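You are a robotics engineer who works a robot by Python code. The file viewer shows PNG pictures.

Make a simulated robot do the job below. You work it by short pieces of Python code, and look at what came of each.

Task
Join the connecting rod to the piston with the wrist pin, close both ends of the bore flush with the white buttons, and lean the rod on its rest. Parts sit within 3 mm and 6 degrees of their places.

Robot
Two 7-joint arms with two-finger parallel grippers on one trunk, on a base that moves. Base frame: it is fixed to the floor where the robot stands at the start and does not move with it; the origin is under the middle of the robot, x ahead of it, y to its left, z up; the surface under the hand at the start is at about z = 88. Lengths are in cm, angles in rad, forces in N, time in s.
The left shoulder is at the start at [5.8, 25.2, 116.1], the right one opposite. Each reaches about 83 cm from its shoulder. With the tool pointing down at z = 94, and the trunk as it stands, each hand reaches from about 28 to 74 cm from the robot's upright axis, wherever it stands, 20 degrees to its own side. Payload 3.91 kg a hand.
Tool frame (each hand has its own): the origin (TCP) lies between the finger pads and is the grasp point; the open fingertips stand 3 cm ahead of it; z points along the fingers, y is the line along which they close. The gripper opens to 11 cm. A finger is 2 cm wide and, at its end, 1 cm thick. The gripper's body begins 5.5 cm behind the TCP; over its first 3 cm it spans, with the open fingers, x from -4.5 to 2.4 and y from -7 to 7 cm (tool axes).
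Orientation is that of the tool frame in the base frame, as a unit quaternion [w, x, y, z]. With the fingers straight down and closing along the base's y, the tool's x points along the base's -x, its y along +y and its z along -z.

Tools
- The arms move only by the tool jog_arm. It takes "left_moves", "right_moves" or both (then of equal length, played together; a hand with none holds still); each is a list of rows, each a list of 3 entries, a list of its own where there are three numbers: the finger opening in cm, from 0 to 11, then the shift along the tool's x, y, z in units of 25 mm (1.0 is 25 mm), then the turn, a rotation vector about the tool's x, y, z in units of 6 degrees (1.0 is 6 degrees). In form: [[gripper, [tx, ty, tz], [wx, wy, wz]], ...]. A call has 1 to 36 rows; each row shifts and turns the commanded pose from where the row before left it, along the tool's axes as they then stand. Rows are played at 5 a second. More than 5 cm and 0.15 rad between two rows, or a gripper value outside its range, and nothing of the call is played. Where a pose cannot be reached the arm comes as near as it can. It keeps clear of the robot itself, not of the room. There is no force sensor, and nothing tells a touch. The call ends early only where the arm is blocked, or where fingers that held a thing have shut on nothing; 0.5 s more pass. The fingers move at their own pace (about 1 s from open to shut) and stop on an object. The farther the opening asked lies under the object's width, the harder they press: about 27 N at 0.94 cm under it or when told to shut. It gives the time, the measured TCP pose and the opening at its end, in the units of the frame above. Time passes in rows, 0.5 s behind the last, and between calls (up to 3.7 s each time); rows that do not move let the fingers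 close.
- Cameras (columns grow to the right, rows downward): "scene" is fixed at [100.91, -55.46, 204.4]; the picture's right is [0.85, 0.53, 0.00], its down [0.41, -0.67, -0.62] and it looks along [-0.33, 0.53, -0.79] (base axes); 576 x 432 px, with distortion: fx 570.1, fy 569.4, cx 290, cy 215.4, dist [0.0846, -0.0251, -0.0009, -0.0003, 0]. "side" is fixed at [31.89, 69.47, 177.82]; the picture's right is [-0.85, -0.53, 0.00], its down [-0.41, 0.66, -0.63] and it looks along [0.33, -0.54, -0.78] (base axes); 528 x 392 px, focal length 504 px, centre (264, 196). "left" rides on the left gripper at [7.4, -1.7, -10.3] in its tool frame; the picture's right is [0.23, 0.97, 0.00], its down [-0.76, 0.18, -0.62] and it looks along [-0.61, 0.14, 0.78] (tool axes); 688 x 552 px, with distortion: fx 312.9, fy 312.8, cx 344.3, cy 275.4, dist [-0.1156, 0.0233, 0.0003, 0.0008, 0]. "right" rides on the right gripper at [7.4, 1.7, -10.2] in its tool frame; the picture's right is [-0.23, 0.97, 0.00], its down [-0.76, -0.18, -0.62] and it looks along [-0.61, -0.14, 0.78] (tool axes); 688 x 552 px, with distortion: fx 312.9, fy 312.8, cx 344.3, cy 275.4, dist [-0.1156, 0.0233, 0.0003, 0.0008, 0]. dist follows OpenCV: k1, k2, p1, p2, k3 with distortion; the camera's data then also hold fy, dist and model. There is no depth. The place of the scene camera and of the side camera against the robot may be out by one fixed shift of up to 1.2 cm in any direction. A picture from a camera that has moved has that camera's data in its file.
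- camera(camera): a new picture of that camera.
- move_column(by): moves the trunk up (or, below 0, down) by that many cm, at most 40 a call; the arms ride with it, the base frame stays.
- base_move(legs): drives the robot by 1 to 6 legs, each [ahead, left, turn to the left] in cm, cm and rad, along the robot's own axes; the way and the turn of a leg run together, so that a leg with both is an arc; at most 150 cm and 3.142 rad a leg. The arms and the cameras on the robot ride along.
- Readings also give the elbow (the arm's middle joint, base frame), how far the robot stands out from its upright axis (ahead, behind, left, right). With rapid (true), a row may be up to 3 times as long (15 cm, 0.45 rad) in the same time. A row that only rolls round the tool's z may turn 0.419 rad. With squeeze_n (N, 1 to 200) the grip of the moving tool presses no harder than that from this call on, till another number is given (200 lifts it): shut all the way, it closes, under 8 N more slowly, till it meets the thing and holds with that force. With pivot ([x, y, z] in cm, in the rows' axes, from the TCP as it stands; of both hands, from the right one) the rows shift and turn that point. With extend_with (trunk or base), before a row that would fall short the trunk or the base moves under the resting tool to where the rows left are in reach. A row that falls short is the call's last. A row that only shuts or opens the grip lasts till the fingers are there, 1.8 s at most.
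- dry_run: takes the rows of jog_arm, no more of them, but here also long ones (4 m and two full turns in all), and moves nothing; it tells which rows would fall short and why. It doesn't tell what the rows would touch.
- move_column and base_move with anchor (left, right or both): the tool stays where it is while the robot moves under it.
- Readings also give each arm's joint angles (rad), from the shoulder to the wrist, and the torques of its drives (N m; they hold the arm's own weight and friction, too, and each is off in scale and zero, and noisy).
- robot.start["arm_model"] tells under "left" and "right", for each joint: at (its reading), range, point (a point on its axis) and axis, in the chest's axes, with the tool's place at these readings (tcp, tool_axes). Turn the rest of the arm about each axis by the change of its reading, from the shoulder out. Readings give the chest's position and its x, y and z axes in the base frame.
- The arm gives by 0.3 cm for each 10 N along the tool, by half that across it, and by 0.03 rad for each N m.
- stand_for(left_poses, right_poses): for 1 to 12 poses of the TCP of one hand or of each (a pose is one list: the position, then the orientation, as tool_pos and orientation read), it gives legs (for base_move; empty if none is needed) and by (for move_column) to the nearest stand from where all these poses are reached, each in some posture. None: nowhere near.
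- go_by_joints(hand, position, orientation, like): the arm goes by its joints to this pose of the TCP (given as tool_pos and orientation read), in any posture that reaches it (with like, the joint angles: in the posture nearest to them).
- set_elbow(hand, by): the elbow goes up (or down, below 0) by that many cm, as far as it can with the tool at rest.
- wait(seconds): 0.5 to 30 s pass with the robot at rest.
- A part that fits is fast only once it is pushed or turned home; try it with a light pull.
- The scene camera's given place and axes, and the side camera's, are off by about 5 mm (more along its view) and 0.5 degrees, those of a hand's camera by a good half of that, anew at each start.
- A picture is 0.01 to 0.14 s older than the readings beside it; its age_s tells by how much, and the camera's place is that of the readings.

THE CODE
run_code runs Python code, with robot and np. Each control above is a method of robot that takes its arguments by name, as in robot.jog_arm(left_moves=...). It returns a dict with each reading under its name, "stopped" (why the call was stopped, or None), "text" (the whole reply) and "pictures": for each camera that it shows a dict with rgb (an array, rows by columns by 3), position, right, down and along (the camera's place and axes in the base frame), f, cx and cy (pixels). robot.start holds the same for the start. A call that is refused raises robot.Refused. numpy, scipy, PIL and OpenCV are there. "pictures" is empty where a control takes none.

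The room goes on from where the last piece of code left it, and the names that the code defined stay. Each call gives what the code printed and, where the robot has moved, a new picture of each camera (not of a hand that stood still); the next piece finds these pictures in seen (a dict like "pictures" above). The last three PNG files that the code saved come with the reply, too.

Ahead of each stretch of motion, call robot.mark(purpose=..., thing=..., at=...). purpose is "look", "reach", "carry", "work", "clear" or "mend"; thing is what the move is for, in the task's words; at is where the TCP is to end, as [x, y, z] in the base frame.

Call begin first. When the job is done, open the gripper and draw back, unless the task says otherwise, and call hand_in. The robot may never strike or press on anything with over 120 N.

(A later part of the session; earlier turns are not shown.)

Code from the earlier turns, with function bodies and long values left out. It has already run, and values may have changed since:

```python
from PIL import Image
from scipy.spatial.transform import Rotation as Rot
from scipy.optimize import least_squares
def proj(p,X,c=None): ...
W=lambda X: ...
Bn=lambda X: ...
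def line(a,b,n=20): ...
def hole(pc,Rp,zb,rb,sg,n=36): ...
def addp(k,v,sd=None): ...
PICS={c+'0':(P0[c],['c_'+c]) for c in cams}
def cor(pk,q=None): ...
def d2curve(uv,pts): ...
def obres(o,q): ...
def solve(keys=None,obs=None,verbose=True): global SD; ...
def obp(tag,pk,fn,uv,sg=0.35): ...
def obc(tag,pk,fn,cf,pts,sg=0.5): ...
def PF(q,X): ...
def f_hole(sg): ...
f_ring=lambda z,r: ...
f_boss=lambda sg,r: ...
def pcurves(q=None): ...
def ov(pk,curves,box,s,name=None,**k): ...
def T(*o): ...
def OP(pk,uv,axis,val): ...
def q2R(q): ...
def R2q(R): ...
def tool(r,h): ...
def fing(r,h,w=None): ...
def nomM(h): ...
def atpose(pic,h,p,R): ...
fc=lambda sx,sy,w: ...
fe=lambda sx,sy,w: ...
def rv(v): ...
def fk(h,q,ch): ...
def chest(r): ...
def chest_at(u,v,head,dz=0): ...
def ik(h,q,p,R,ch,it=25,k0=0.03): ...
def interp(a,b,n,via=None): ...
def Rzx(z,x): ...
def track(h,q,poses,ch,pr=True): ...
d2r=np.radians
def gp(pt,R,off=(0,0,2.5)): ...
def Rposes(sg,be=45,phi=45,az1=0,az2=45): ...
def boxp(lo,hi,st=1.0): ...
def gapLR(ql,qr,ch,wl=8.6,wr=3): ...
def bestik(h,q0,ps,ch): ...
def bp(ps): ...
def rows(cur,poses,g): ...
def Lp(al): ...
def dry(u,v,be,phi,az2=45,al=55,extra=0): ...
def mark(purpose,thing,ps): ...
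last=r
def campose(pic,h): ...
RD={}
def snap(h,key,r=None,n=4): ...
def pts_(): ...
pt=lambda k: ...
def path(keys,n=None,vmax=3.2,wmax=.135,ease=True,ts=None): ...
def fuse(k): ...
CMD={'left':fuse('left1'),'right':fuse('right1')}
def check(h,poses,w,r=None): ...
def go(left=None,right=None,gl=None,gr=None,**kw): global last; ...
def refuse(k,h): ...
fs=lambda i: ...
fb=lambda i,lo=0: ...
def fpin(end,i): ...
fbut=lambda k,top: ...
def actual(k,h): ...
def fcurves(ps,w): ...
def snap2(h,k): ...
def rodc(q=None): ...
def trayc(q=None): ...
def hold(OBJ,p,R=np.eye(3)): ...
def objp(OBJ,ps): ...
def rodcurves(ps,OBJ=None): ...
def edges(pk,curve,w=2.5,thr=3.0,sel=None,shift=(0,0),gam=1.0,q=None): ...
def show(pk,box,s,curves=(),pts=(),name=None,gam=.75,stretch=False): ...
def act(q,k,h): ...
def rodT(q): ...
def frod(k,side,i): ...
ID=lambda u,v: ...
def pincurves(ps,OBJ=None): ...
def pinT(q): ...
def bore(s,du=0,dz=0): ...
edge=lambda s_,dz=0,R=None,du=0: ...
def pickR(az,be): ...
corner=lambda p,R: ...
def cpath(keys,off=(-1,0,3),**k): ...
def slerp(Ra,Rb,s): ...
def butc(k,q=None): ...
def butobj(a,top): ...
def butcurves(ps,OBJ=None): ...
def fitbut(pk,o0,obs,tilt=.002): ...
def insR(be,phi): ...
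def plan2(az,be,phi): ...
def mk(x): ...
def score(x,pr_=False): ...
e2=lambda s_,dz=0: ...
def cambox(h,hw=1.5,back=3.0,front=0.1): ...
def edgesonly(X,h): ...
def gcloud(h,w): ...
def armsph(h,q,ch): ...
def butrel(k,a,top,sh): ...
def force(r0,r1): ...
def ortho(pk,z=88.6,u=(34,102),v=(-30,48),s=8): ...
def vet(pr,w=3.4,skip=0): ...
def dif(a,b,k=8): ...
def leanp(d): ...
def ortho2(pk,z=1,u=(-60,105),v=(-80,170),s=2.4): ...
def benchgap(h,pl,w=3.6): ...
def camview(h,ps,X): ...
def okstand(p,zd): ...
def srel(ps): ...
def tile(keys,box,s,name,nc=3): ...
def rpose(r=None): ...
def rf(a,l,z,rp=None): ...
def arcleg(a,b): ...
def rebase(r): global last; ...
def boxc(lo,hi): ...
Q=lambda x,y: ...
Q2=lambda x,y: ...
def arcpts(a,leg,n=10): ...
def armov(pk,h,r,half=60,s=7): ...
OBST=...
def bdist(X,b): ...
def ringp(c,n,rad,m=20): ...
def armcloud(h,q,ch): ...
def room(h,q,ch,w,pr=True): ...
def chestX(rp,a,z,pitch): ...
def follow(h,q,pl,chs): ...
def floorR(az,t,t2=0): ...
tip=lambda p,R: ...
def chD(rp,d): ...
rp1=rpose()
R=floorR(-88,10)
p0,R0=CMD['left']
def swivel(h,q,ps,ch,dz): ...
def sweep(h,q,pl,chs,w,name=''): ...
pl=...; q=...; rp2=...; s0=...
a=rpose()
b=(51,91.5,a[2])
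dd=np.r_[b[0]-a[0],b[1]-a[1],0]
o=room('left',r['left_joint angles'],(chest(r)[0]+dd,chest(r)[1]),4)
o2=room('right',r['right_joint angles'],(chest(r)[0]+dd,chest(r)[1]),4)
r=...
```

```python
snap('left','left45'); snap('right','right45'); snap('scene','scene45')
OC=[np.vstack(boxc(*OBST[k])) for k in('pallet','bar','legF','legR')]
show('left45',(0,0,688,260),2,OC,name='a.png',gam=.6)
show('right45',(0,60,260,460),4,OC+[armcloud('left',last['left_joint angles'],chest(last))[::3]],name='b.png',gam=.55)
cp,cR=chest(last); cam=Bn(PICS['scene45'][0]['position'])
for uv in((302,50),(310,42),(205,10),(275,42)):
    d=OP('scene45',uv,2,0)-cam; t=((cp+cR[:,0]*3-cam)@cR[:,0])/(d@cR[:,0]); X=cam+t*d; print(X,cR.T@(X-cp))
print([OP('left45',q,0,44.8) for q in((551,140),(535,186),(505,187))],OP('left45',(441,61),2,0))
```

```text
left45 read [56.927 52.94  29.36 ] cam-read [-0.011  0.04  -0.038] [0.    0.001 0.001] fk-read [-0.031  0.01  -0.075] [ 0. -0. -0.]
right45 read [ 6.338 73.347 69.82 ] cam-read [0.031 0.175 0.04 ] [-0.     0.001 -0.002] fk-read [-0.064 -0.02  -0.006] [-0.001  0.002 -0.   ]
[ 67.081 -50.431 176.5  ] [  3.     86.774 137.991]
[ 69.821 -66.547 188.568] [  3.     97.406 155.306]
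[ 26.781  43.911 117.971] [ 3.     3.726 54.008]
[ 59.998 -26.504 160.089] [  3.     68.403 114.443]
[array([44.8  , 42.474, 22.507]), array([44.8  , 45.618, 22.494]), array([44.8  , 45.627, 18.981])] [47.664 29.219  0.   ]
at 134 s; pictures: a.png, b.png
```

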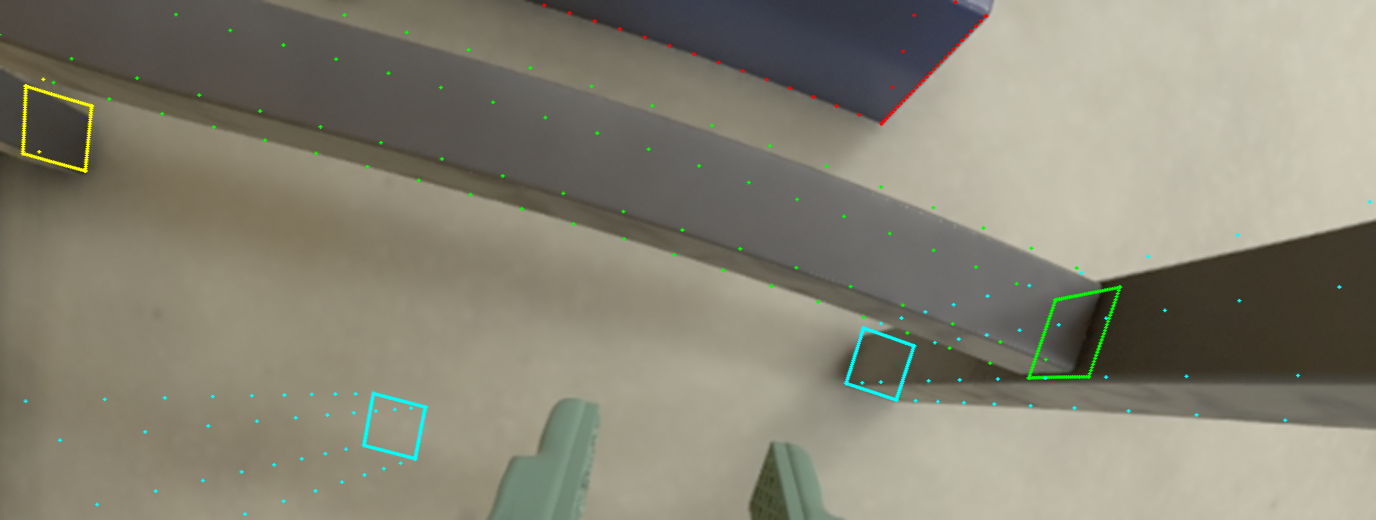

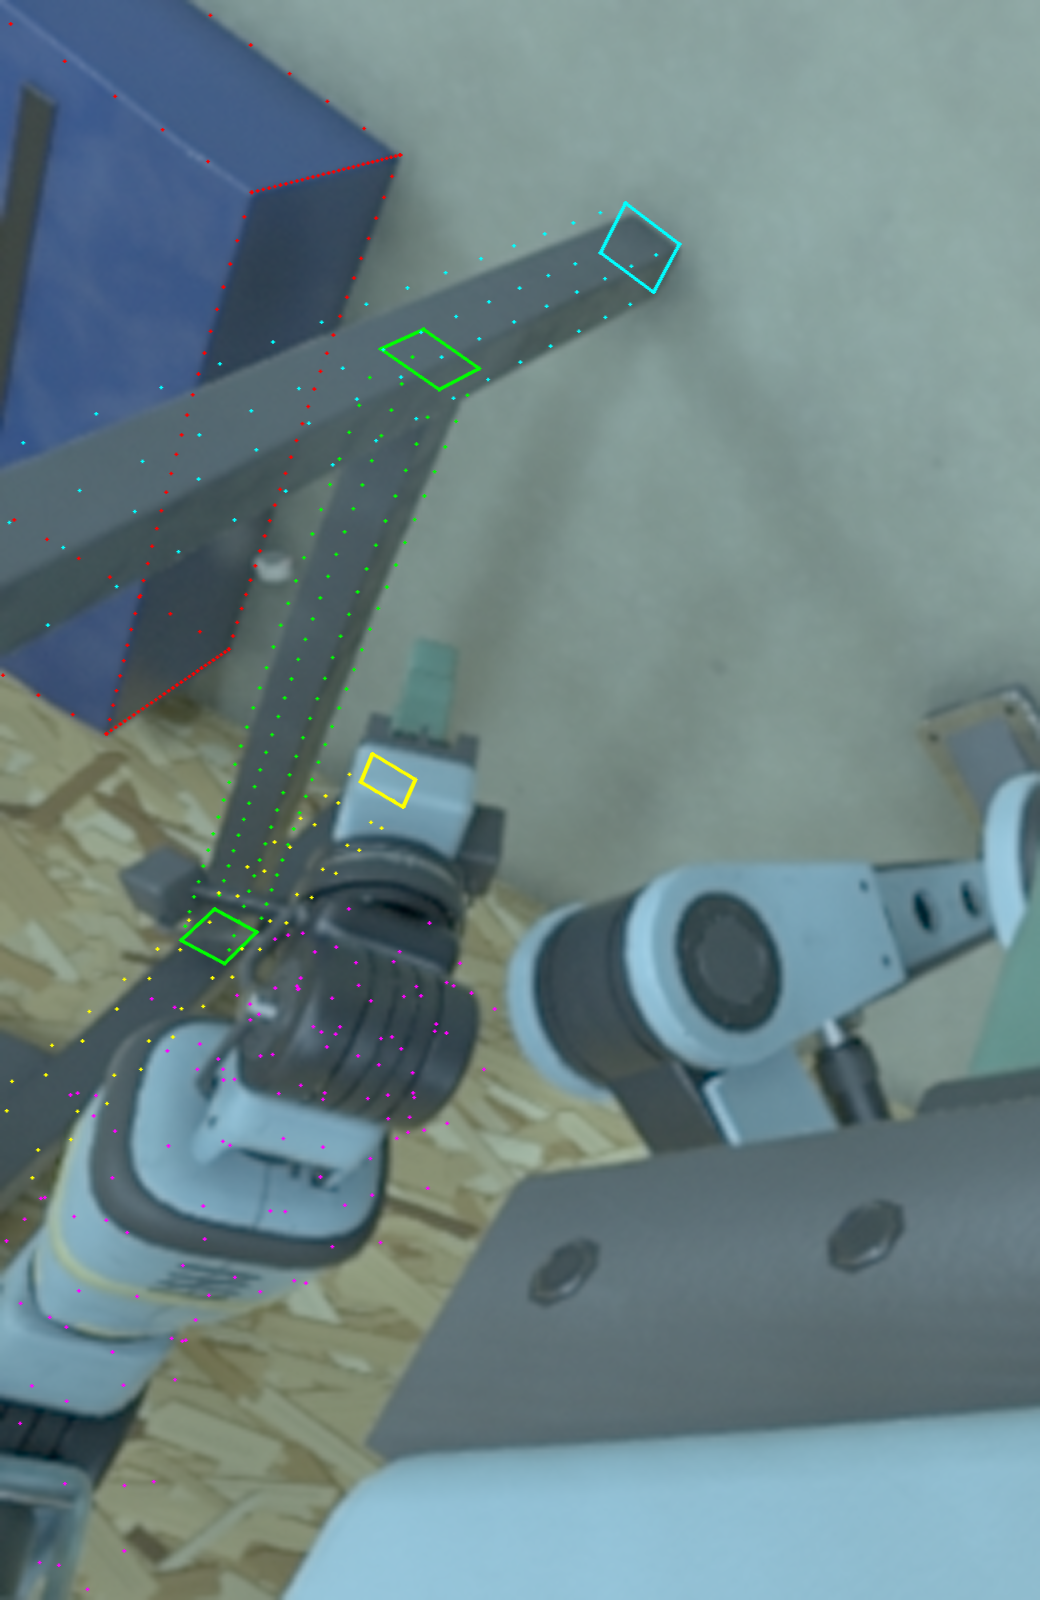

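```python
f=lambda x:(proj(PICS['scene45'][0],W(cp+np.array([[x[0],x[1],x[2]],[x[0],-x[1],x[2]]])@cR.T),cor('scene45'))-[[302,48],[203,8]]).ravel()
s=least_squares(f,[5,14,30]); print('head',s.x,s.fun,cp+cR@s.x)
R=floorR(-88,9); ch=chest(last)
pl=path([CMD['left'],tip([59,40,26],R),tip([66,32.6,15],R)],vmax=3)
q=sweep('left',last['left_joint angles'],pl,[ch]*99,3.2,'in'); print(len(pl),camview('left',pl[-1],[81.7,31,1.2]))
t=robot.dry_run(left_moves=rows(CMD['left'],pl,3.2))['text']; print(t)
```

```text
head [ 1.386 19.977 27.716] [-2.246  4.353  2.479 -4.723] [ 50.988  52.699 100.802]
in err 0.000 {'pallet': [3.5, 21.0], 'bar': [3.5, 10.5], 'legF': [6.9, 9.1], 'legR': [23.9, 4.2], 'top': [32.9, 5.8], 'wall': [27.9, 7.6]} elbow [83. 49. 59.] [ 1.03  0.9  -1.07  1.34  0.68 -0.75 -1.92]
12 (array([[155.749, 109.466]]), array([67.957, 27.427, 29.235]))
every row is in reach
at 134 s; pictures: scene, side
```

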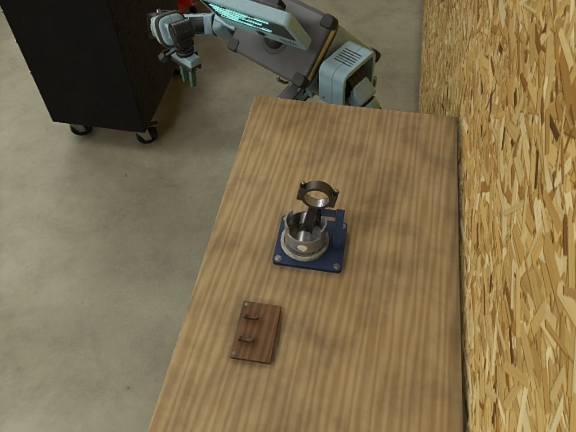

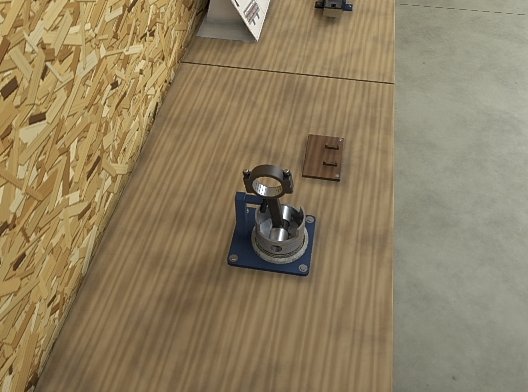

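```python
a=show('scene45',(190,0,390,120),7,name='a.png',gam=.7); b=show('scene40',(50,0,250,130),7,name='b.png',gam=.7)
```

```text
at 134 s; pictures: a.png, b.png
```

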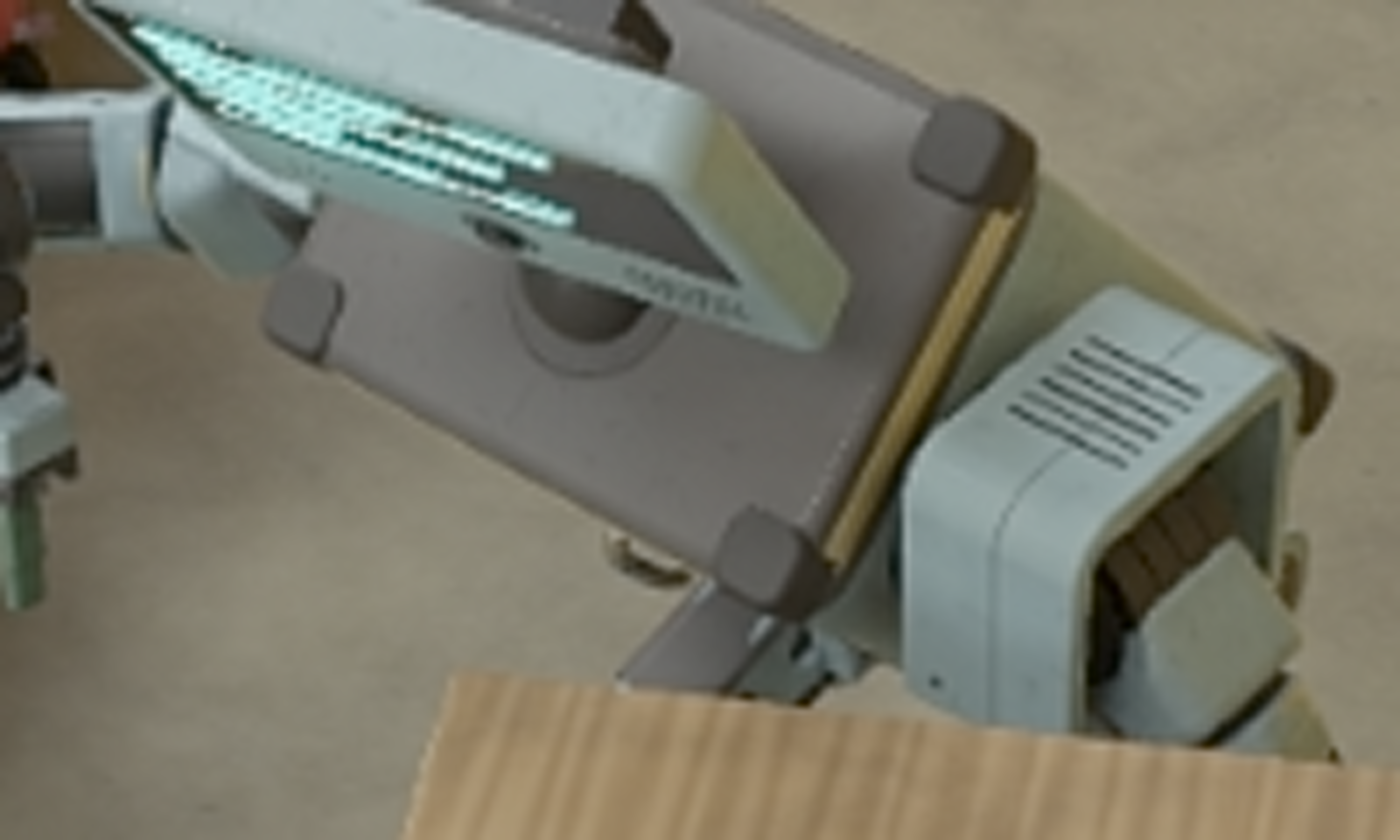

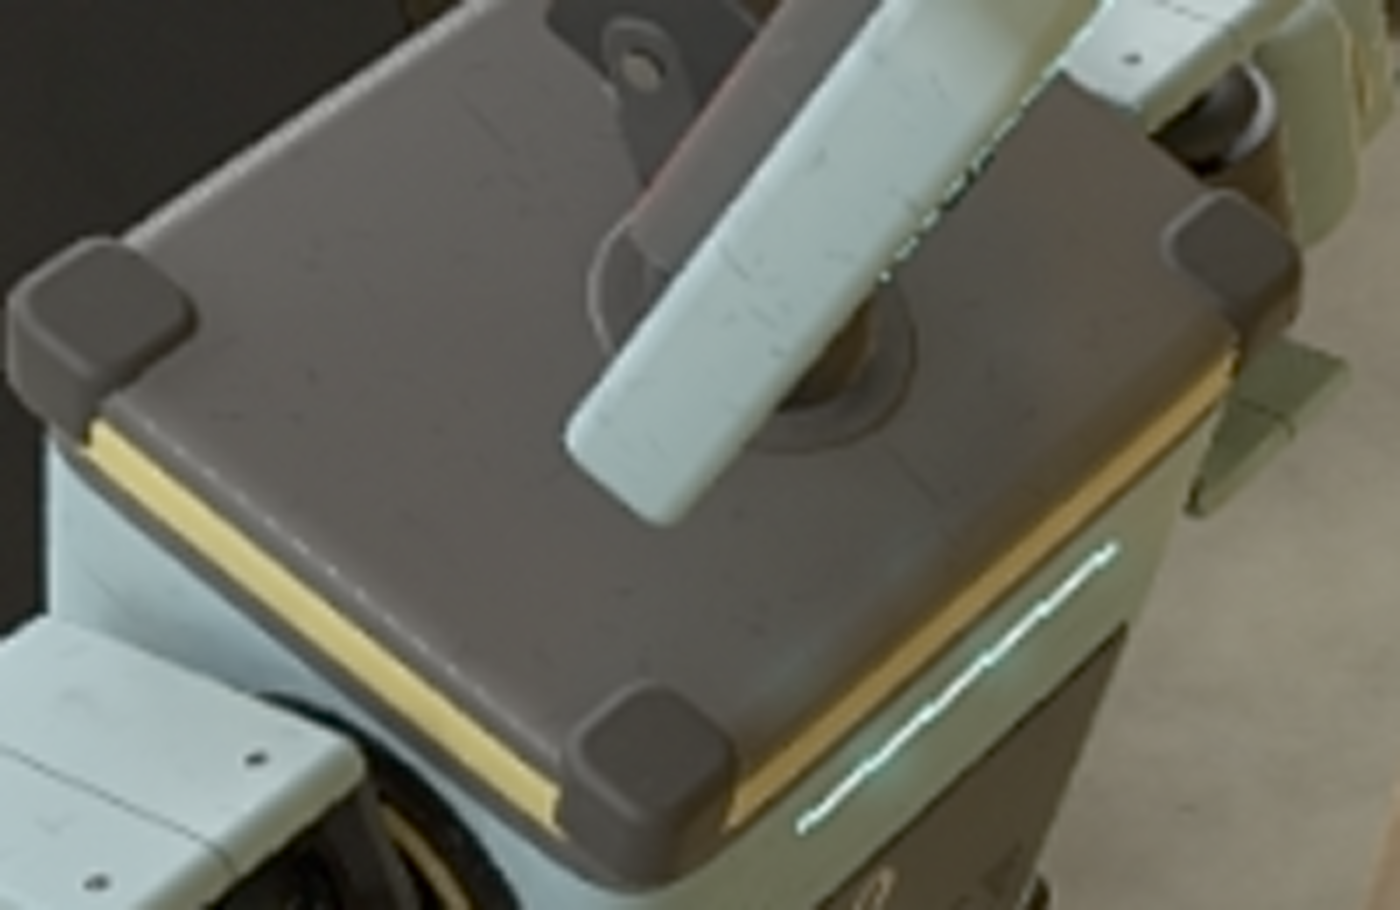

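```python
c40=chest(RD['scene40'])
def P45(x): return proj(PICS['scene45'][0],W((cp+cR@x)[None]),cor('scene45'))[0]
def P40(x): return proj(PICS['scene40'][0],W((c40[0]+c40[1]@x)[None]),cor('scene40'))[0]
s=least_squares(lambda x:np.r_[P45(x)-[190+810/7,50],P40(x*[1,-1,1])-[50+660/7,520/7]],[5,14,20]); hb=s.x; print('bottom',s.x,s.fun)
s=least_squares(lambda x:np.r_[P45(x)-[190+675/7,185/7],x[1]-hb[1]],[5,14,35]); ht=s.x; print('top',s.x,P45(ht*[1,-1,1]))
cl=chestX(rpose(),15.5,73.8,50.7)
for x in(hb,ht): print(cp+cR@x,cl[0]+cl[1]@x)
hd=bdist(line(cl[0]+cl[1]@hb,cl[0]+cl[1]@ht,20),OBST['top']).min(); print(hd)
if hd>3:
    mark('mend','white button',pl[-1]); r=go(left=pl,gl=3.2); room('left',r['left_joint angles'],chest(r),3.2)
    snap('left','left46'); uv=proj(PICS['left46'][0],W(np.array([[81.7,31,1.2]])),cor('left46'))[0]; x,y=map(int,uv); print(x-25,y-25)
    show('left46',(x-25,y-25,x+25,y+25),18,name='a.png',gam=.8,stretch=True)
```

```text
bottom [-0.585  1.849  0.513] [-7.964 -2.936 -4.065  4.096]
top [-4.372  1.849 12.553] [278.045  22.224]
[46.166 79.929 83.257] [44.791 77.253 74.578]
[43.086 74.786 94.364] [41.22  71.326 85.134]
24.826217329443537
t 137.1 stopped None chest [11.02, 91.68, 82.52] [-8.2, 43.2]
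left w 3.2 read-cmd [ 0.018 -0.046 -0.003] [ 0.004  0.002 -0.005] fk-cmd [ 0.078 -0.075  0.001] [ 0.002 -0.001 -0.006] 
   q [1.004, 0.89, -1.03, 1.335, 0.682, -0.756, -1.951] tau [5.1, 8.26, 4.13, 2.65, -0.22, 0.12, -0.02]
right w 3.41 read-cmd [-0.028 -0.043  0.   ] [0. 0. 0.] fk-cmd [-0.061  0.01   0.033] [-0.001  0.002  0.001] 
   q [1.805, 1.14, -0.595, 2.508, -1.36, 2.009, 1.346] tau [7.73, 4.13, 6.14, -2.33, -0.17, -0.13, -0.1]
{'pallet': (3.4, 21.0), 'bar': (4.1, 10.5), 'legR': (23.8, 7.1), 'top': (44.7, 7.7), 'wall': (27.9, 10.7)} elbow [83. 49. 59.] q [ 1.    0.89 -1.03  1.34  0.68 -0.76 -1.95]
left46 read [66.018 33.024 17.96 ] cam-read [ 0.043 -0.024 -0.081] [ 0.002 -0.002  0.002] fk-read [ 0.06  -0.029  0.004] [-0.002 -0.003 -0.001]
130 85
at 137 s; pictures: scene, left, side, a.png
```

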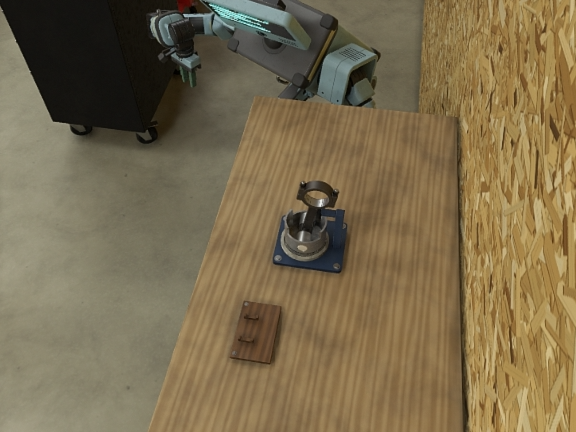

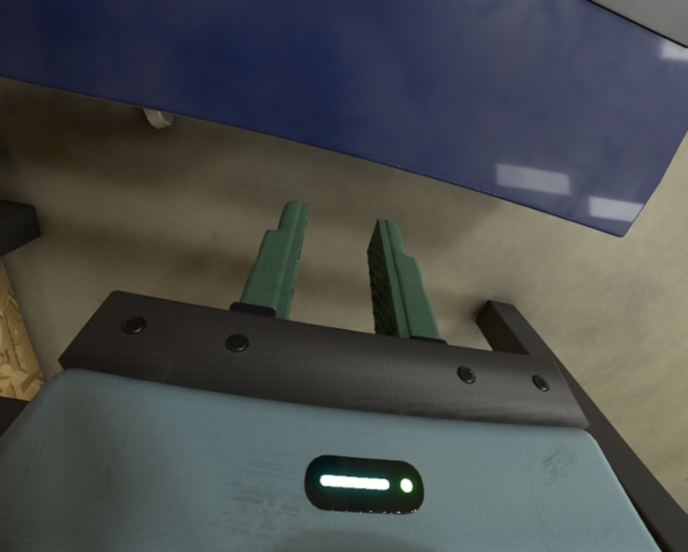

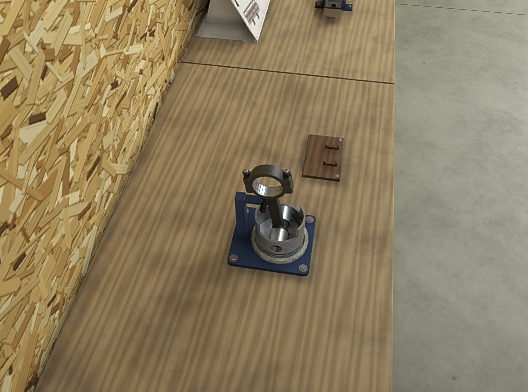

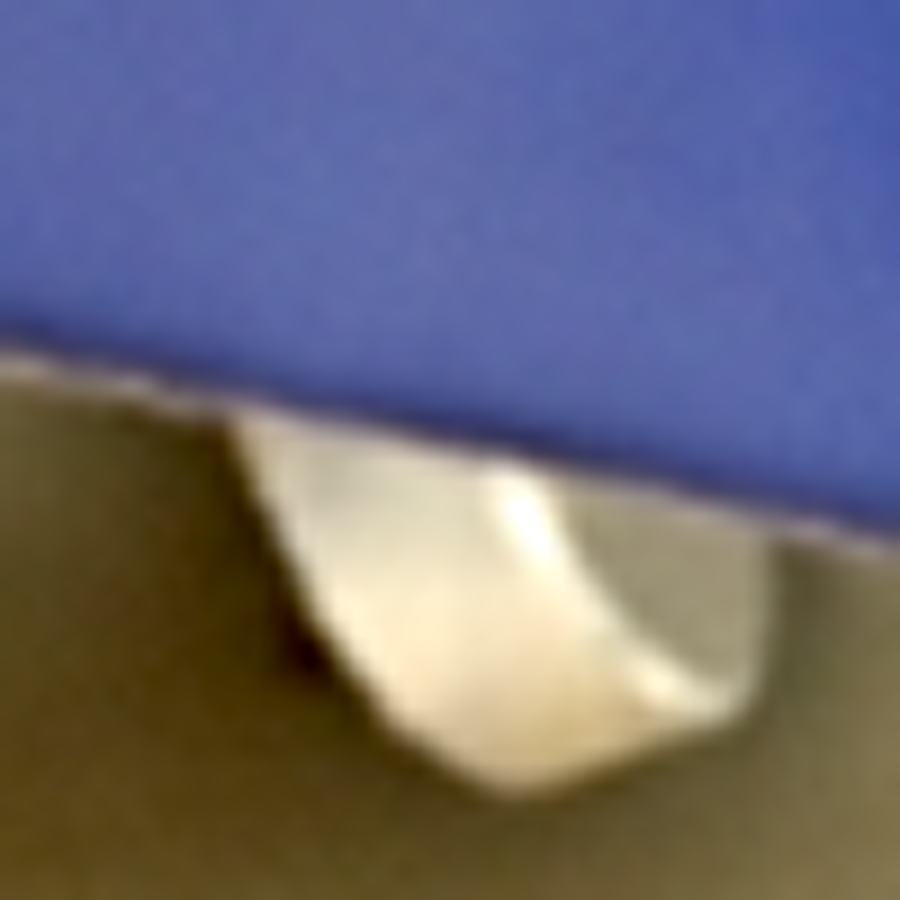

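```python
Z7=lambda x,y:np.array([190+x/7,y/7])
for nm,q in(('neck',(590,300)),('bottom',(520,255)),('top',(365,95))):
    s=least_squares(lambda x:P45(np.array([x[0],0,x[1]]))-Z7(*q),[3,15]); c=np.array([s.x[0],0,s.x[1]]); print(nm,s.x)
    if nm!='neck':
        s2=least_squares(lambda x:P45(np.array([x[0],x[1],c[2]]))-Z7(*((810,350) if nm=='bottom' else (675,185))),[3,14]); X=np.array([*s2.x,c[2]]); print('  corner',X,cp+cR@X,cl[0]+cl[1]@X)
def wheel(x,r=1.17,L=1.25,c=.12,m=60):
    a=np.array([np.cos(x[2]),np.sin(x[2]),0]); C0=np.array([x[0],x[1],x[3] if len(x)>3 else r])
    return [ringp(C0+a*s,a,rr,m) for s,rr in((-L/2,r-c),(-L/2+c,r),(L/2-c,r),(L/2,r-c))]
def hulld(pk,X,pts):
    uv=proj(PICS[pk][0],W(X),cor(pk)); h=uv[ConvexHull(uv).vertices]; e=np.roll(h,-1,0)-h; n=np.c_[e[:,1],-e[:,0]]/np.linalg.norm(e,axis=1)[:,None]
    return ((pts[:,None]-h)*n).sum(2).max(1)
from scipy.spatial import ConvexHull
S46=np.array([(235,430),(275,545),(330,650),(400,735),(480,792),(540,792),(640,755),(730,722),(765,650),(775,550)])/18+[130,85]
F46=np.array([(548,490),(590,580),(650,655),(710,690)])/18+[130,85]
s=least_squares(lambda x:np.r_[hulld('left46',np.vstack(wheel(x)),S46),hulld('left46',wheel(x)[0],F46)],[81.7,31,.4]); wx=s.x; print(wx,np.degrees(wx[2]),np.round(s.fun,1))
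show('left46',(130,85,180,135),18,wheel(wx),name='a.png',gam=.8,stretch=True);
```

```text
neck [ 2.041 12.137]
bottom [ 1.838 18.948]
  corner [-0.288 16.253 18.948] [51.624 61.008 95.892] [49.671 57.439 86.024]
top [-0.716 34.269]
  corner [-3.121 16.139 34.269] [ 46.896  53.335 108.602] [44.381 48.879 97.921]
[81.44  31.191  0.51 ] 29.211603125144922 [ 0.4 -0.   0.1  0.2  0.4 -0.  -0.1 -0.  -0.3  0.4 -0.7 -0.2  0.1  0. ]
at 137 s; pictures: a.png
```

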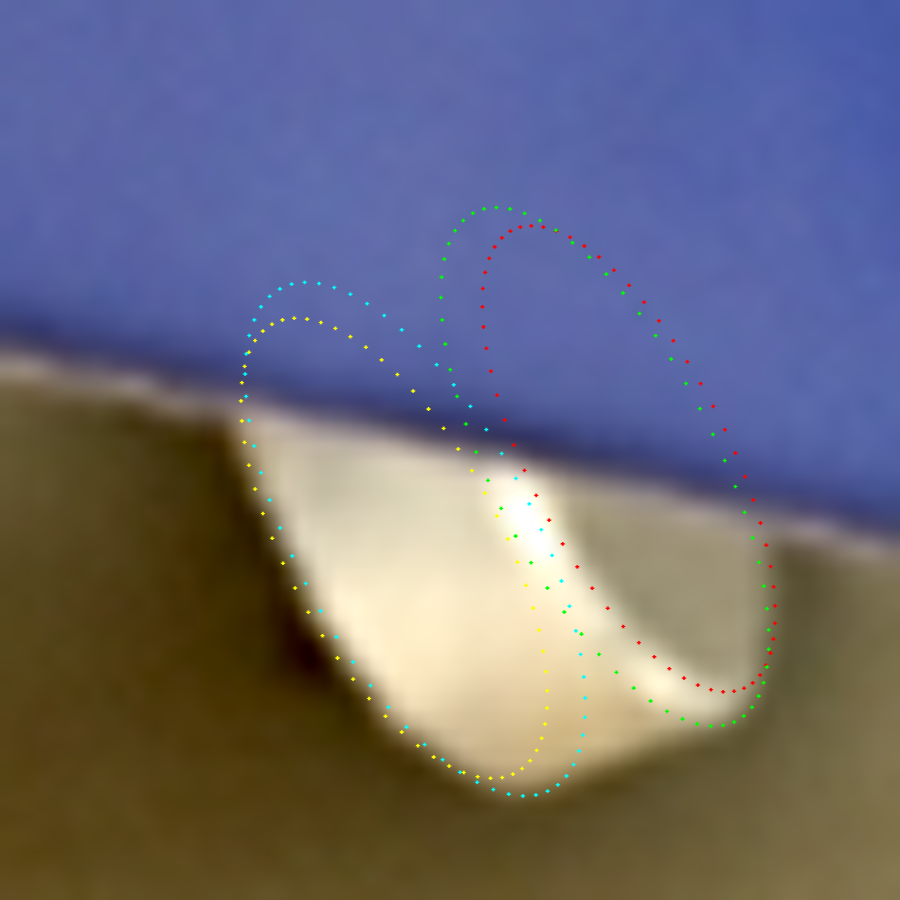

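```python
mark('mend','white button',(CMD['left'][0]-[0,0,8],None))
r=robot.move_column(by=-8.1); rebase(r); ch=chest(r); room('left',r['left_joint angles'],ch,3.2)
for t2 in(0,-4,4):
    R=floorR(-85,11,t2); pl=path([CMD['left'],tip([80.95,31.7,3.6],R)],vmax=2.5); pd=path([pl[-1],tip([80.95,31.3,.6],R)],vmax=1.2)
    q=sweep('left',r['left_joint angles'],pl,[ch]*99,4,'along'); q=sweep('left',q,pd,[ch]*99,4,'down')
    print(robot.dry_run(left_moves=rows(CMD['left'],pl+pd,4))['text'])
```

```text
138.6 None robot [50.535 91.47  -2.106] out [49.9, 30.9, 56.6, 62.1] chest [43.615 79.36  75.74 ] [-0.1145, -0.7293, 0.6745] [-0.1, 51.3]
left [66.113 32.964  9.77 ] elbow [82.455 48.374 51.49 ] [0.99, 0.876, -1.016, 1.319, 0.648, -0.723, -1.937] 3.2
right [ 5.45  72.163 62.64 ] elbow [-11.389  94.098  67.63 ] [1.813, 1.138, -0.593, 2.506, -1.351, 2.016, 1.351] 3.41
{'pallet': (2.2, 13.0), 'bar': (3.2, 3.8), 'legR': (24.0, 7.7), 'top': (52.8, 11.1), 'wall': (28.0, 11.4), 'rear': (23.4, 10.3)} elbow [82. 48. 52.] q [ 0.99  0.88 -1.02  1.32  0.65 -0.72 -1.94]
along err 0.000 {'pallet': [1.2, 9.7], 'bar': [3.2, 2.0], 'legR': [9.8, 5.0], 'wall': [12.9, 8.8], 'rear': [8.3, 5.6]} elbow [84. 49. 53.] [ 0.97  0.95 -1.2   0.96  1.09 -0.29 -2.27]
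down err 0.000 {'pallet': [0.8, 6.8], 'bar': [3.7, 1.9], 'legR': [9.9, 5.8], 'rear': [8.3, 5.9]} elbow [81. 49. 50.] [ 1.04  0.82 -1.27  0.7   1.51 -0.24 -2.7 ]
every row is in reach
along err 0.000 {'pallet': [1.2, 9.6], 'bar': [3.2, 2.0], 'legR': [10.7, 5.5], 'rear': [9.0, 6.1]} elbow [84. 49. 53.] [ 0.95  0.94 -1.14  0.99  0.87 -0.39 -2.11]
down err 0.000 {'pallet': [0.8, 6.7], 'bar': [3.7, 1.7], 'legR': [10.8, 6.3], 'rear': [9.1, 6.7]} elbow [80. 49. 50.] [ 1.04  0.81 -1.25  0.74  1.13 -0.3  -2.34]
every row is in reach
along err 0.000 {'pallet': [1.2, 9.6], 'bar': [3.2, 2.3], 'legR': [9.0, 4.6], 'wall': [11.8, 8.6], 'rear': [7.2, 4.5]} elbow [84. 48. 53.] [ 0.99  0.96 -1.25  0.92  1.48 -0.21 -2.61]
down err 0.105 {'pallet': [0.2, 6.7], 'bar': [3.7, 1.9], 'legR': [9.0, 5.3], 'rear': [7.1, 4.8]} elbow [81. 51. 49.] [ 0.91  0.76 -0.88  0.64  1.63 -0.33 -3.  ]
every row is in reach
at 139 s; pictures: scene, right, left, side
```

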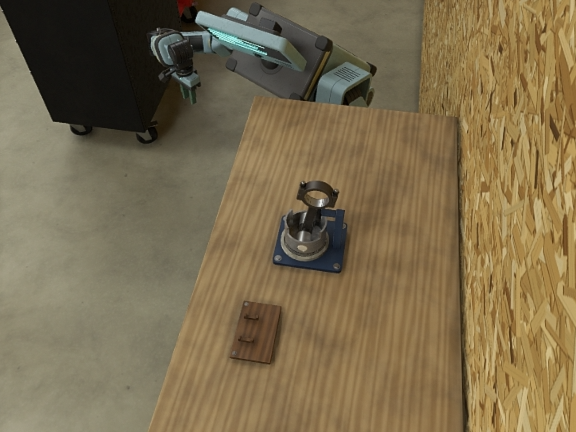

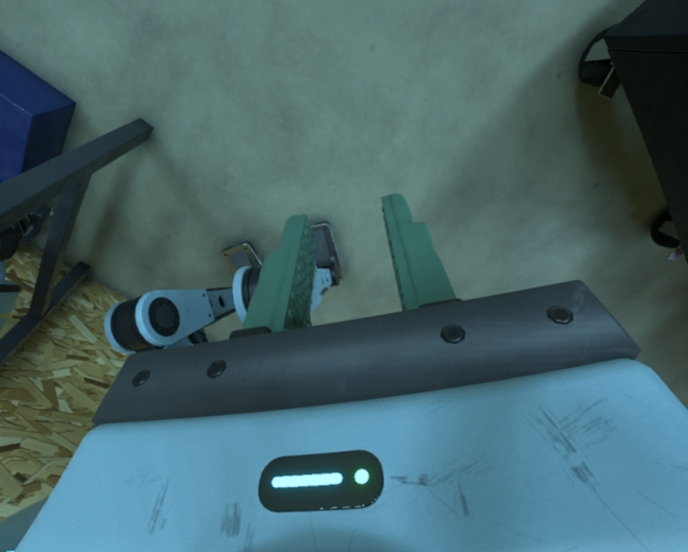

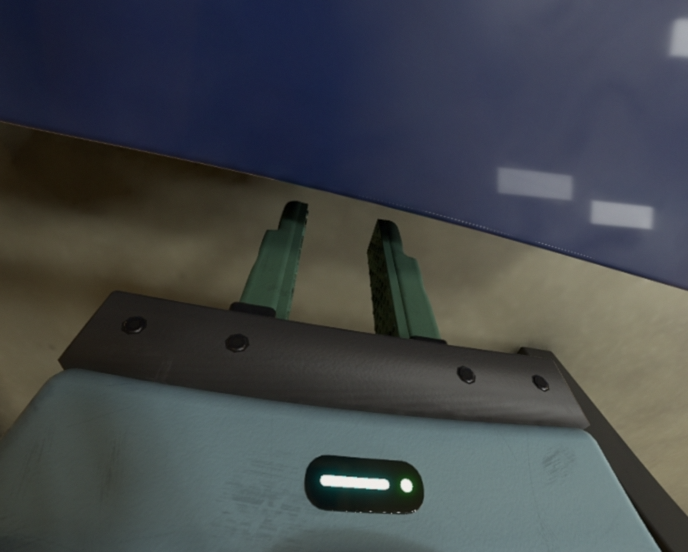

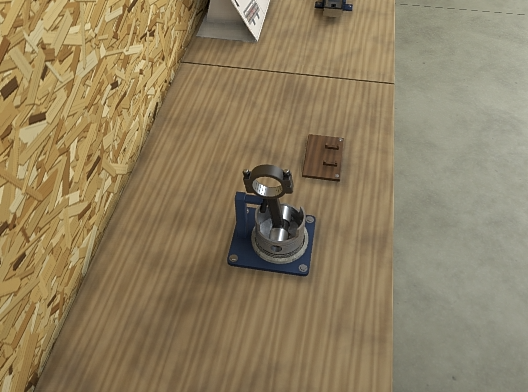

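```python
snap('left','left47'); snap('right','right47')
OC=[np.vstack(boxc(*OBST[k])) for k in('pallet','bar')]+[np.vstack(boxc([41.2,42.4,0],[44.8,45.8,15])),np.vstack(boxc([95.2,42.4,0],[99,45.8,15]))]
Image.fromarray(np.vstack([show(k,(0,60,688,400),2,OC,gam=.5) for k in('left46','left47')])).save('a.png')
show('right47',(0,150,120,300),8,[gcloud('left',3.2)[::4]@CMD['left'][1].T+CMD['left'][0],np.vstack(wheel(wx,m=8))],name='b.png',gam=.5);
```

```text
left47 read [66.113 32.964  9.77 ] cam-read [-0.227 -0.005  0.209] [ 0.002 -0.002  0.001] fk-read [-0.199  0.067  0.058] [ 0.001 -0.    -0.002]
right47 read [ 5.45  72.163 62.64 ] cam-read [ 0.121  0.097 -0.084] [ 0.001 -0.001 -0.002] fk-read [ 0.055  0.069 -0.125] [-0.  0.  0.]
at 139 s; pictures: a.png, b.png
```

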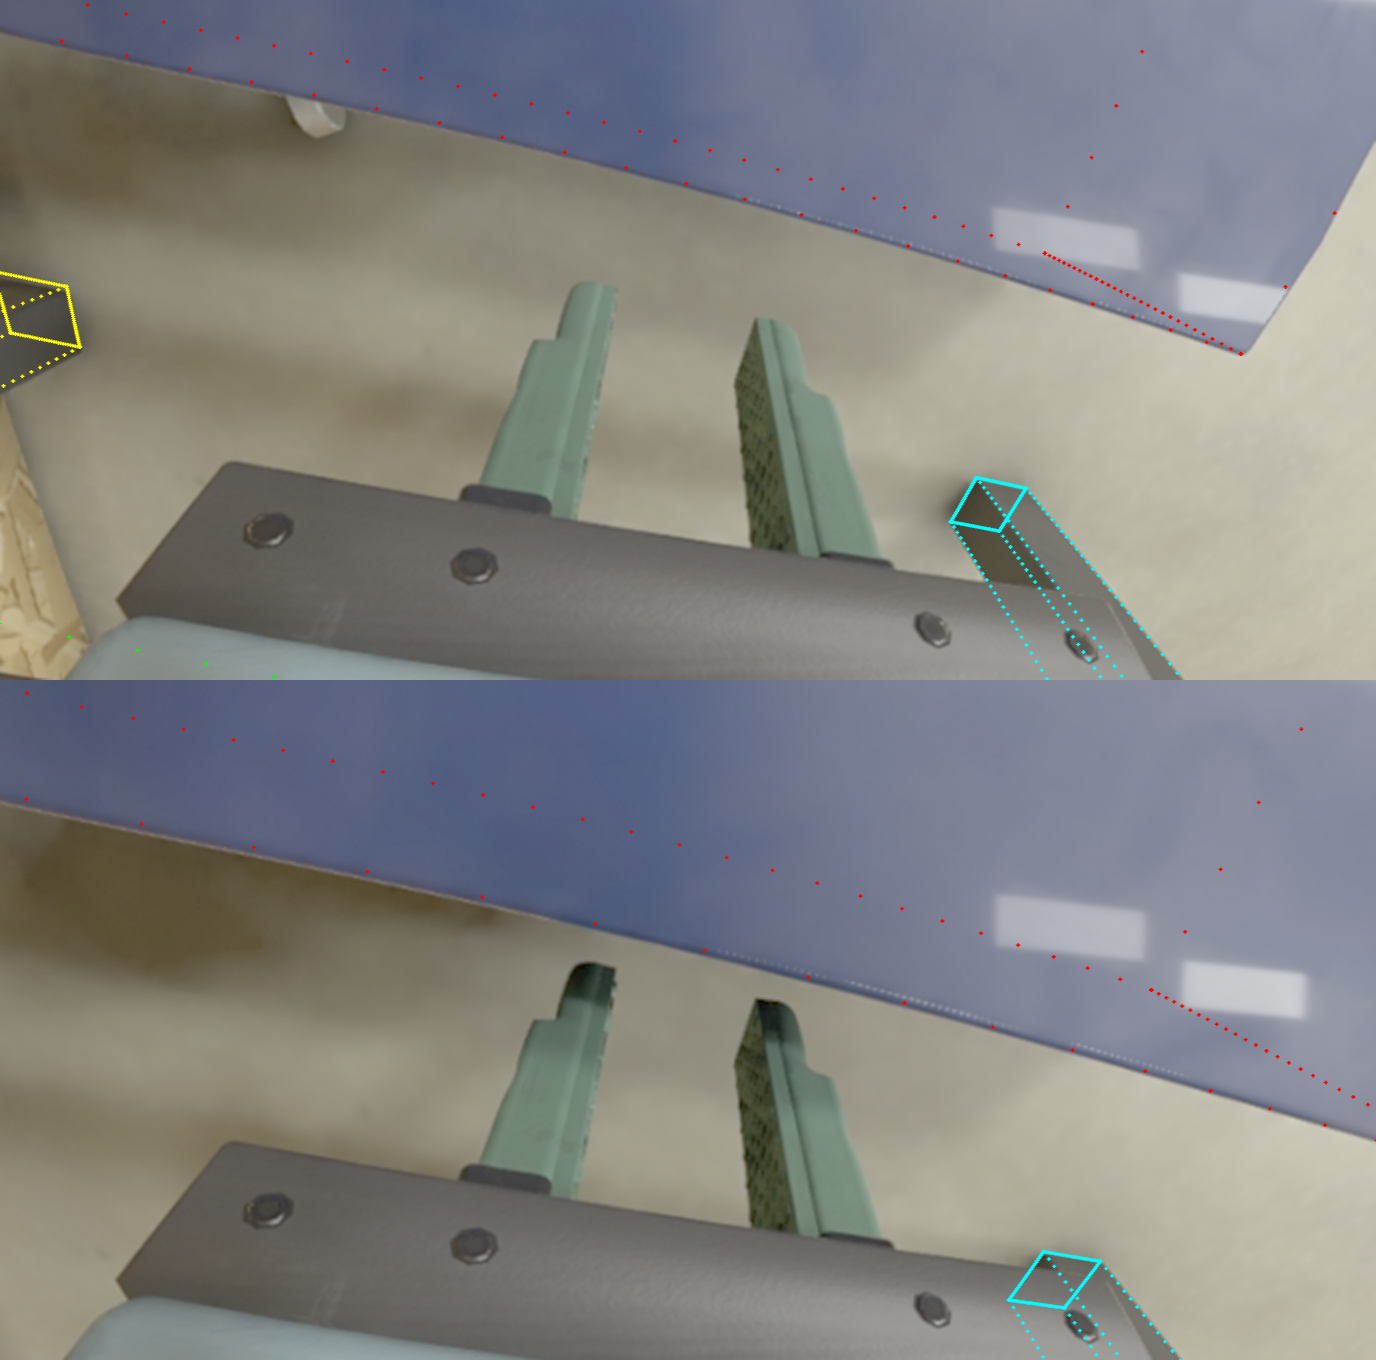

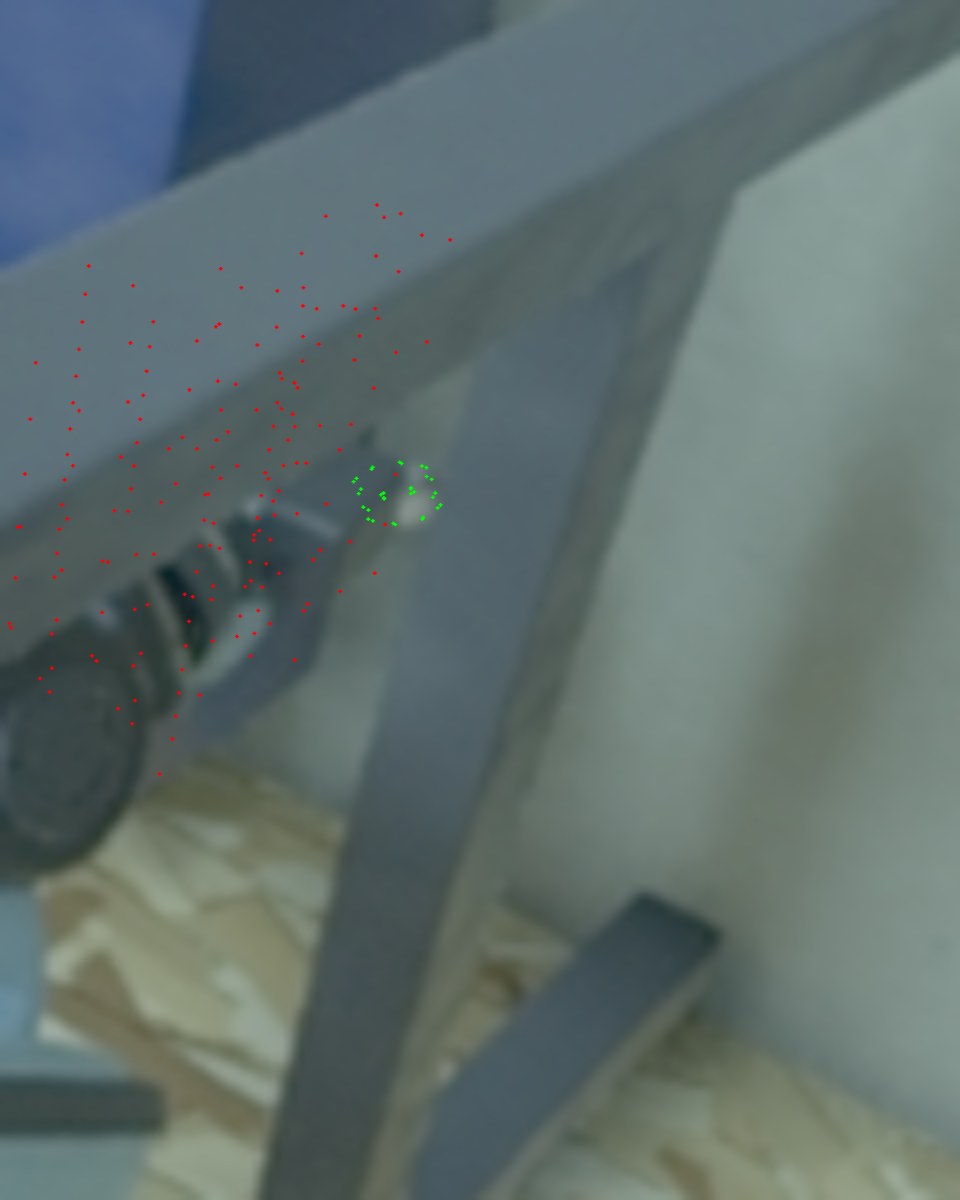

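```python
def meanpose(k):
    d=RD[k]; return np.mean([d[n][0] for n in('read','cam','fk')],0),Rot.from_matrix([d[n][1] for n in('read','cam','fk')]).mean().as_matrix()
CMD['left']=meanpose('left47')
RF=floorR(-85,11,-2); pl=path([CMD['left'],tip([80.95,31.7,3.6],RF)],vmax=2.5)
mark('mend','white button',pl[-1]); r=go(left=pl,gl=4.2); room('left',r['left_joint angles'],chest(r),4.2)
snap('left','left48'); snap('right','right48'); mp=meanpose('left48'); print(mp[0]-CMD['left'][0],mp[0]+mp[1]@[0,0,3])
show('right48',(0,170,120,320),8,[gcloud('left',4.2)[::4]@mp[1].T+mp[0],np.vstack(wheel(wx,m=8))],name='b.png',gam=.5);
```

```text
t 141.1 stopped None chest [10.71, 89.92, 75.74] [-0.1, 51.3]
left w 4.2 read-cmd [-0.183  0.162  0.027] [ 0.    -0.002  0.001] fk-cmd [-0.173  0.245 -0.078] [ 0.001 -0.005  0.001] 
   q [0.916, 0.934, -1.077, 0.99, 0.923, -0.37, -2.189] tau [2.81, 10.99, 2.86, 0.02, -0.16, 0.17, -0.01]
right w 3.41 read-cmd [ 0.006 -0.013 -0.03 ] [-0.001 -0.002 -0.   ] fk-cmd [ 0.094  0.056 -0.166] [ 0.    -0.001  0.001] 
   q [1.813, 1.138, -0.595, 2.506, -1.351, 2.014, 1.351] tau [7.73, 4.07, 6.32, -1.91, -0.14, -0.12, -0.11]
{'pallet': (1.4, 9.7), 'bar': (3.3, 1.7), 'legR': (10.4, 5.2), 'top': (56.1, 11.2), 'wall': (13.4, 9.0), 'rear': (8.9, 5.9)} elbow [84. 49. 53.] q [ 0.92  0.93 -1.08  0.99  0.92 -0.37 -2.19]
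left48 read [80.664 32.435  6.57 ] cam-read [-0.071 -0.039  0.1  ] [-0.     0.     0.003] fk-read [ 0.011  0.083 -0.105] [ 0.    -0.002 -0.001]
right48 read [ 5.455 72.15  62.61 ] cam-read [ 0.134  0.107 -0.082] [ 0.002  0.001 -0.001] fk-read [ 0.088  0.069 -0.136] [0.001 0.001 0.001]
[-0.203  0.177  0.025] [80.757 31.877  3.625]
at 141 s; pictures: scene, left, side, b.png
```

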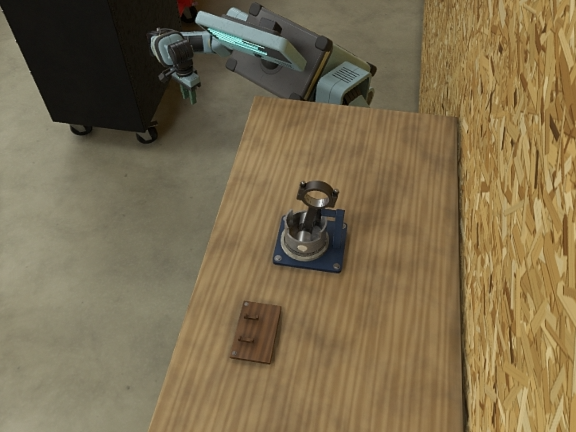

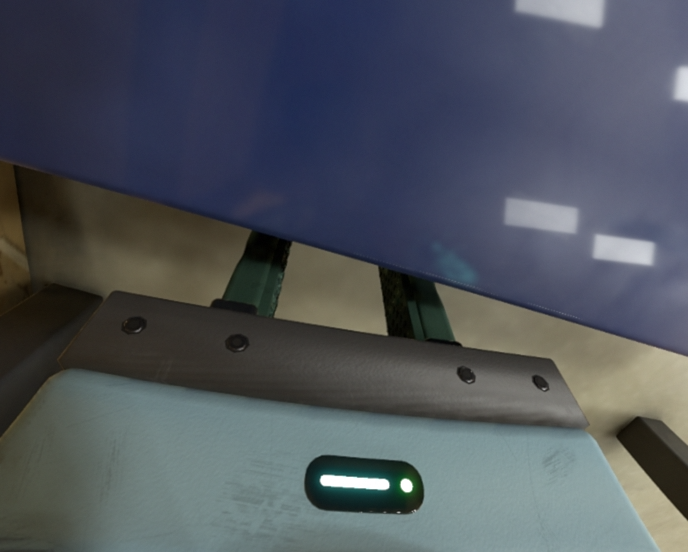

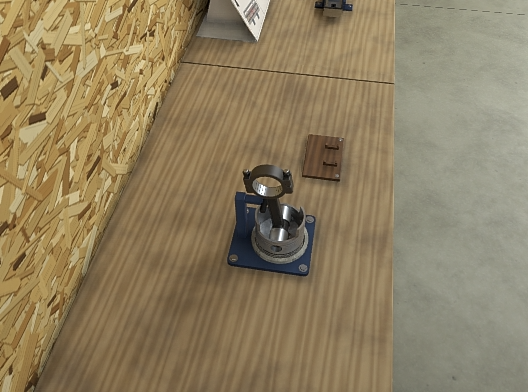

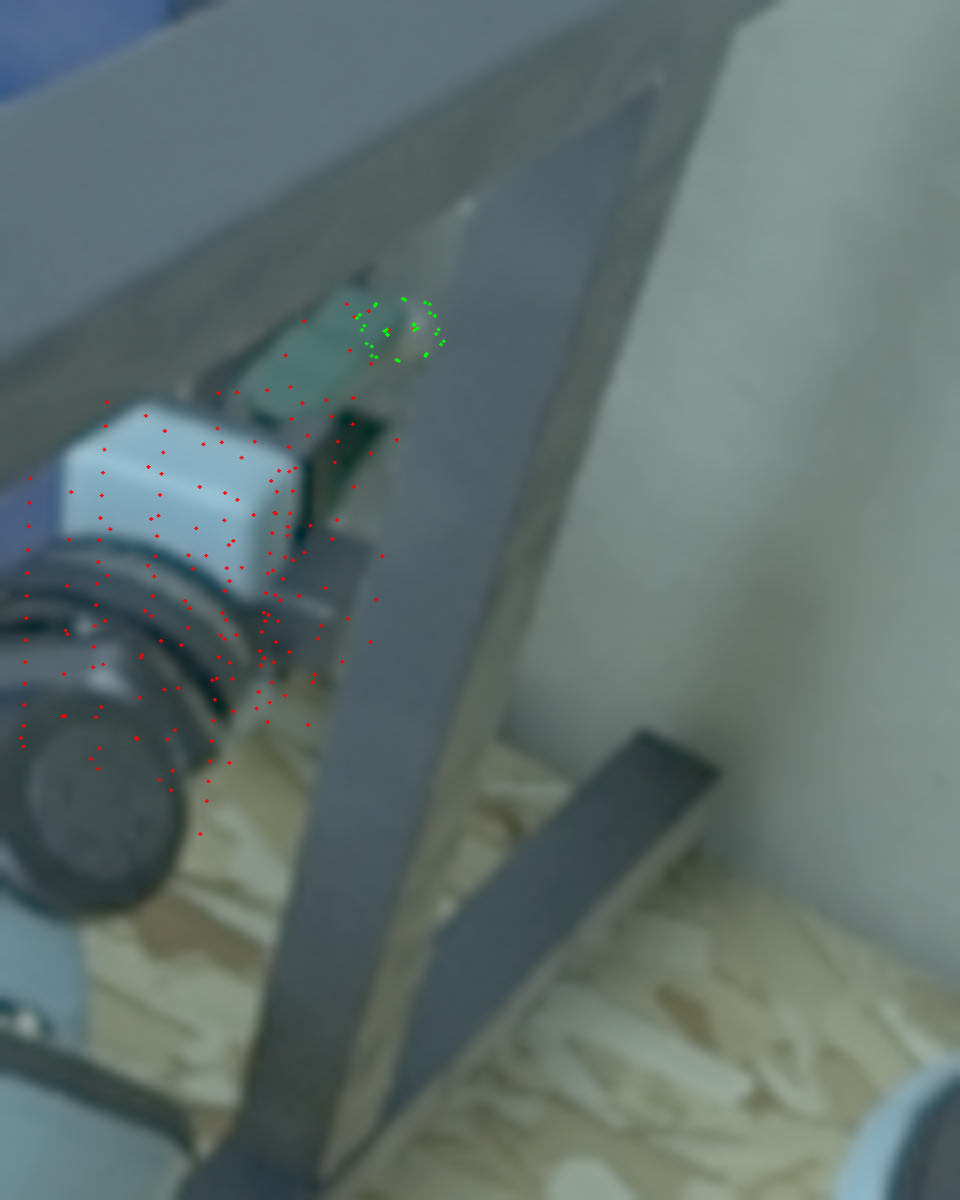

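```python
pl=path([CMD['left'],tip([81.2,31.35,2.4],RF),tip([81.2,31.15,.6],RF)],n=4)
mark('mend','white button',pl[-1]); r=go(left=pl+[pl[-1]]*2,gl=[4.2]*5+[0],squeeze_n=7.5); room('left',r['left_joint angles'],chest(r),1.3)
snap('right','right49'); mp=tool(r,'left'); print(mp[0]+mp[1]@[0,0,3])
show('right49',(0,170,120,320),8,[np.vstack(wheel(wx,m=8))],name='b.png',gam=.5);
```

```text
t 144.6 stopped None chest [10.71, 89.92, 75.74] [-0.1, 51.3]
left w 1.17 read-cmd [-0.081  0.063  0.117] [ 0.    -0.002 -0.   ] fk-cmd [-0.159  0.123  0.037] [-0.001 -0.003  0.001] 
   q [0.991, 0.805, -1.134, 0.724, 1.23, -0.297, -2.524] tau [3.53, 9.94, 2.34, -0.89, -0.06, 0.26, -0.05]
right w 3.41 read-cmd [ 0.006 -0.013 -0.03 ] [0. 0. 0.] fk-cmd [ 0.094  0.057 -0.167] [ 0.    -0.001  0.001] 
   q [1.813, 1.138, -0.595, 2.506, -1.351, 2.014, 1.351] tau [7.64, 4.17, 6.27, -1.98, -0.16, -0.14, -0.1]
{'pallet': (0.8, 6.8), 'bar': (4.2, 2.2), 'legR': (10.4, 7.6), 'top': (59.0, 11.4), 'wall': (13.1, 11.7), 'rear': (8.7, 7.1)} elbow [81. 49. 50.] q [ 0.99  0.8  -1.13  0.72  1.23 -0.3  -2.52]
right49 read [ 5.455 72.15  62.61 ] cam-read [ 0.13   0.098 -0.081] [ 0.001 -0.002 -0.001] fk-read [ 0.088  0.07  -0.137] [ 0.    -0.001  0.001]
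[81.126 31.214  0.717]
at 145 s; pictures: scene, left, side, b.png
```

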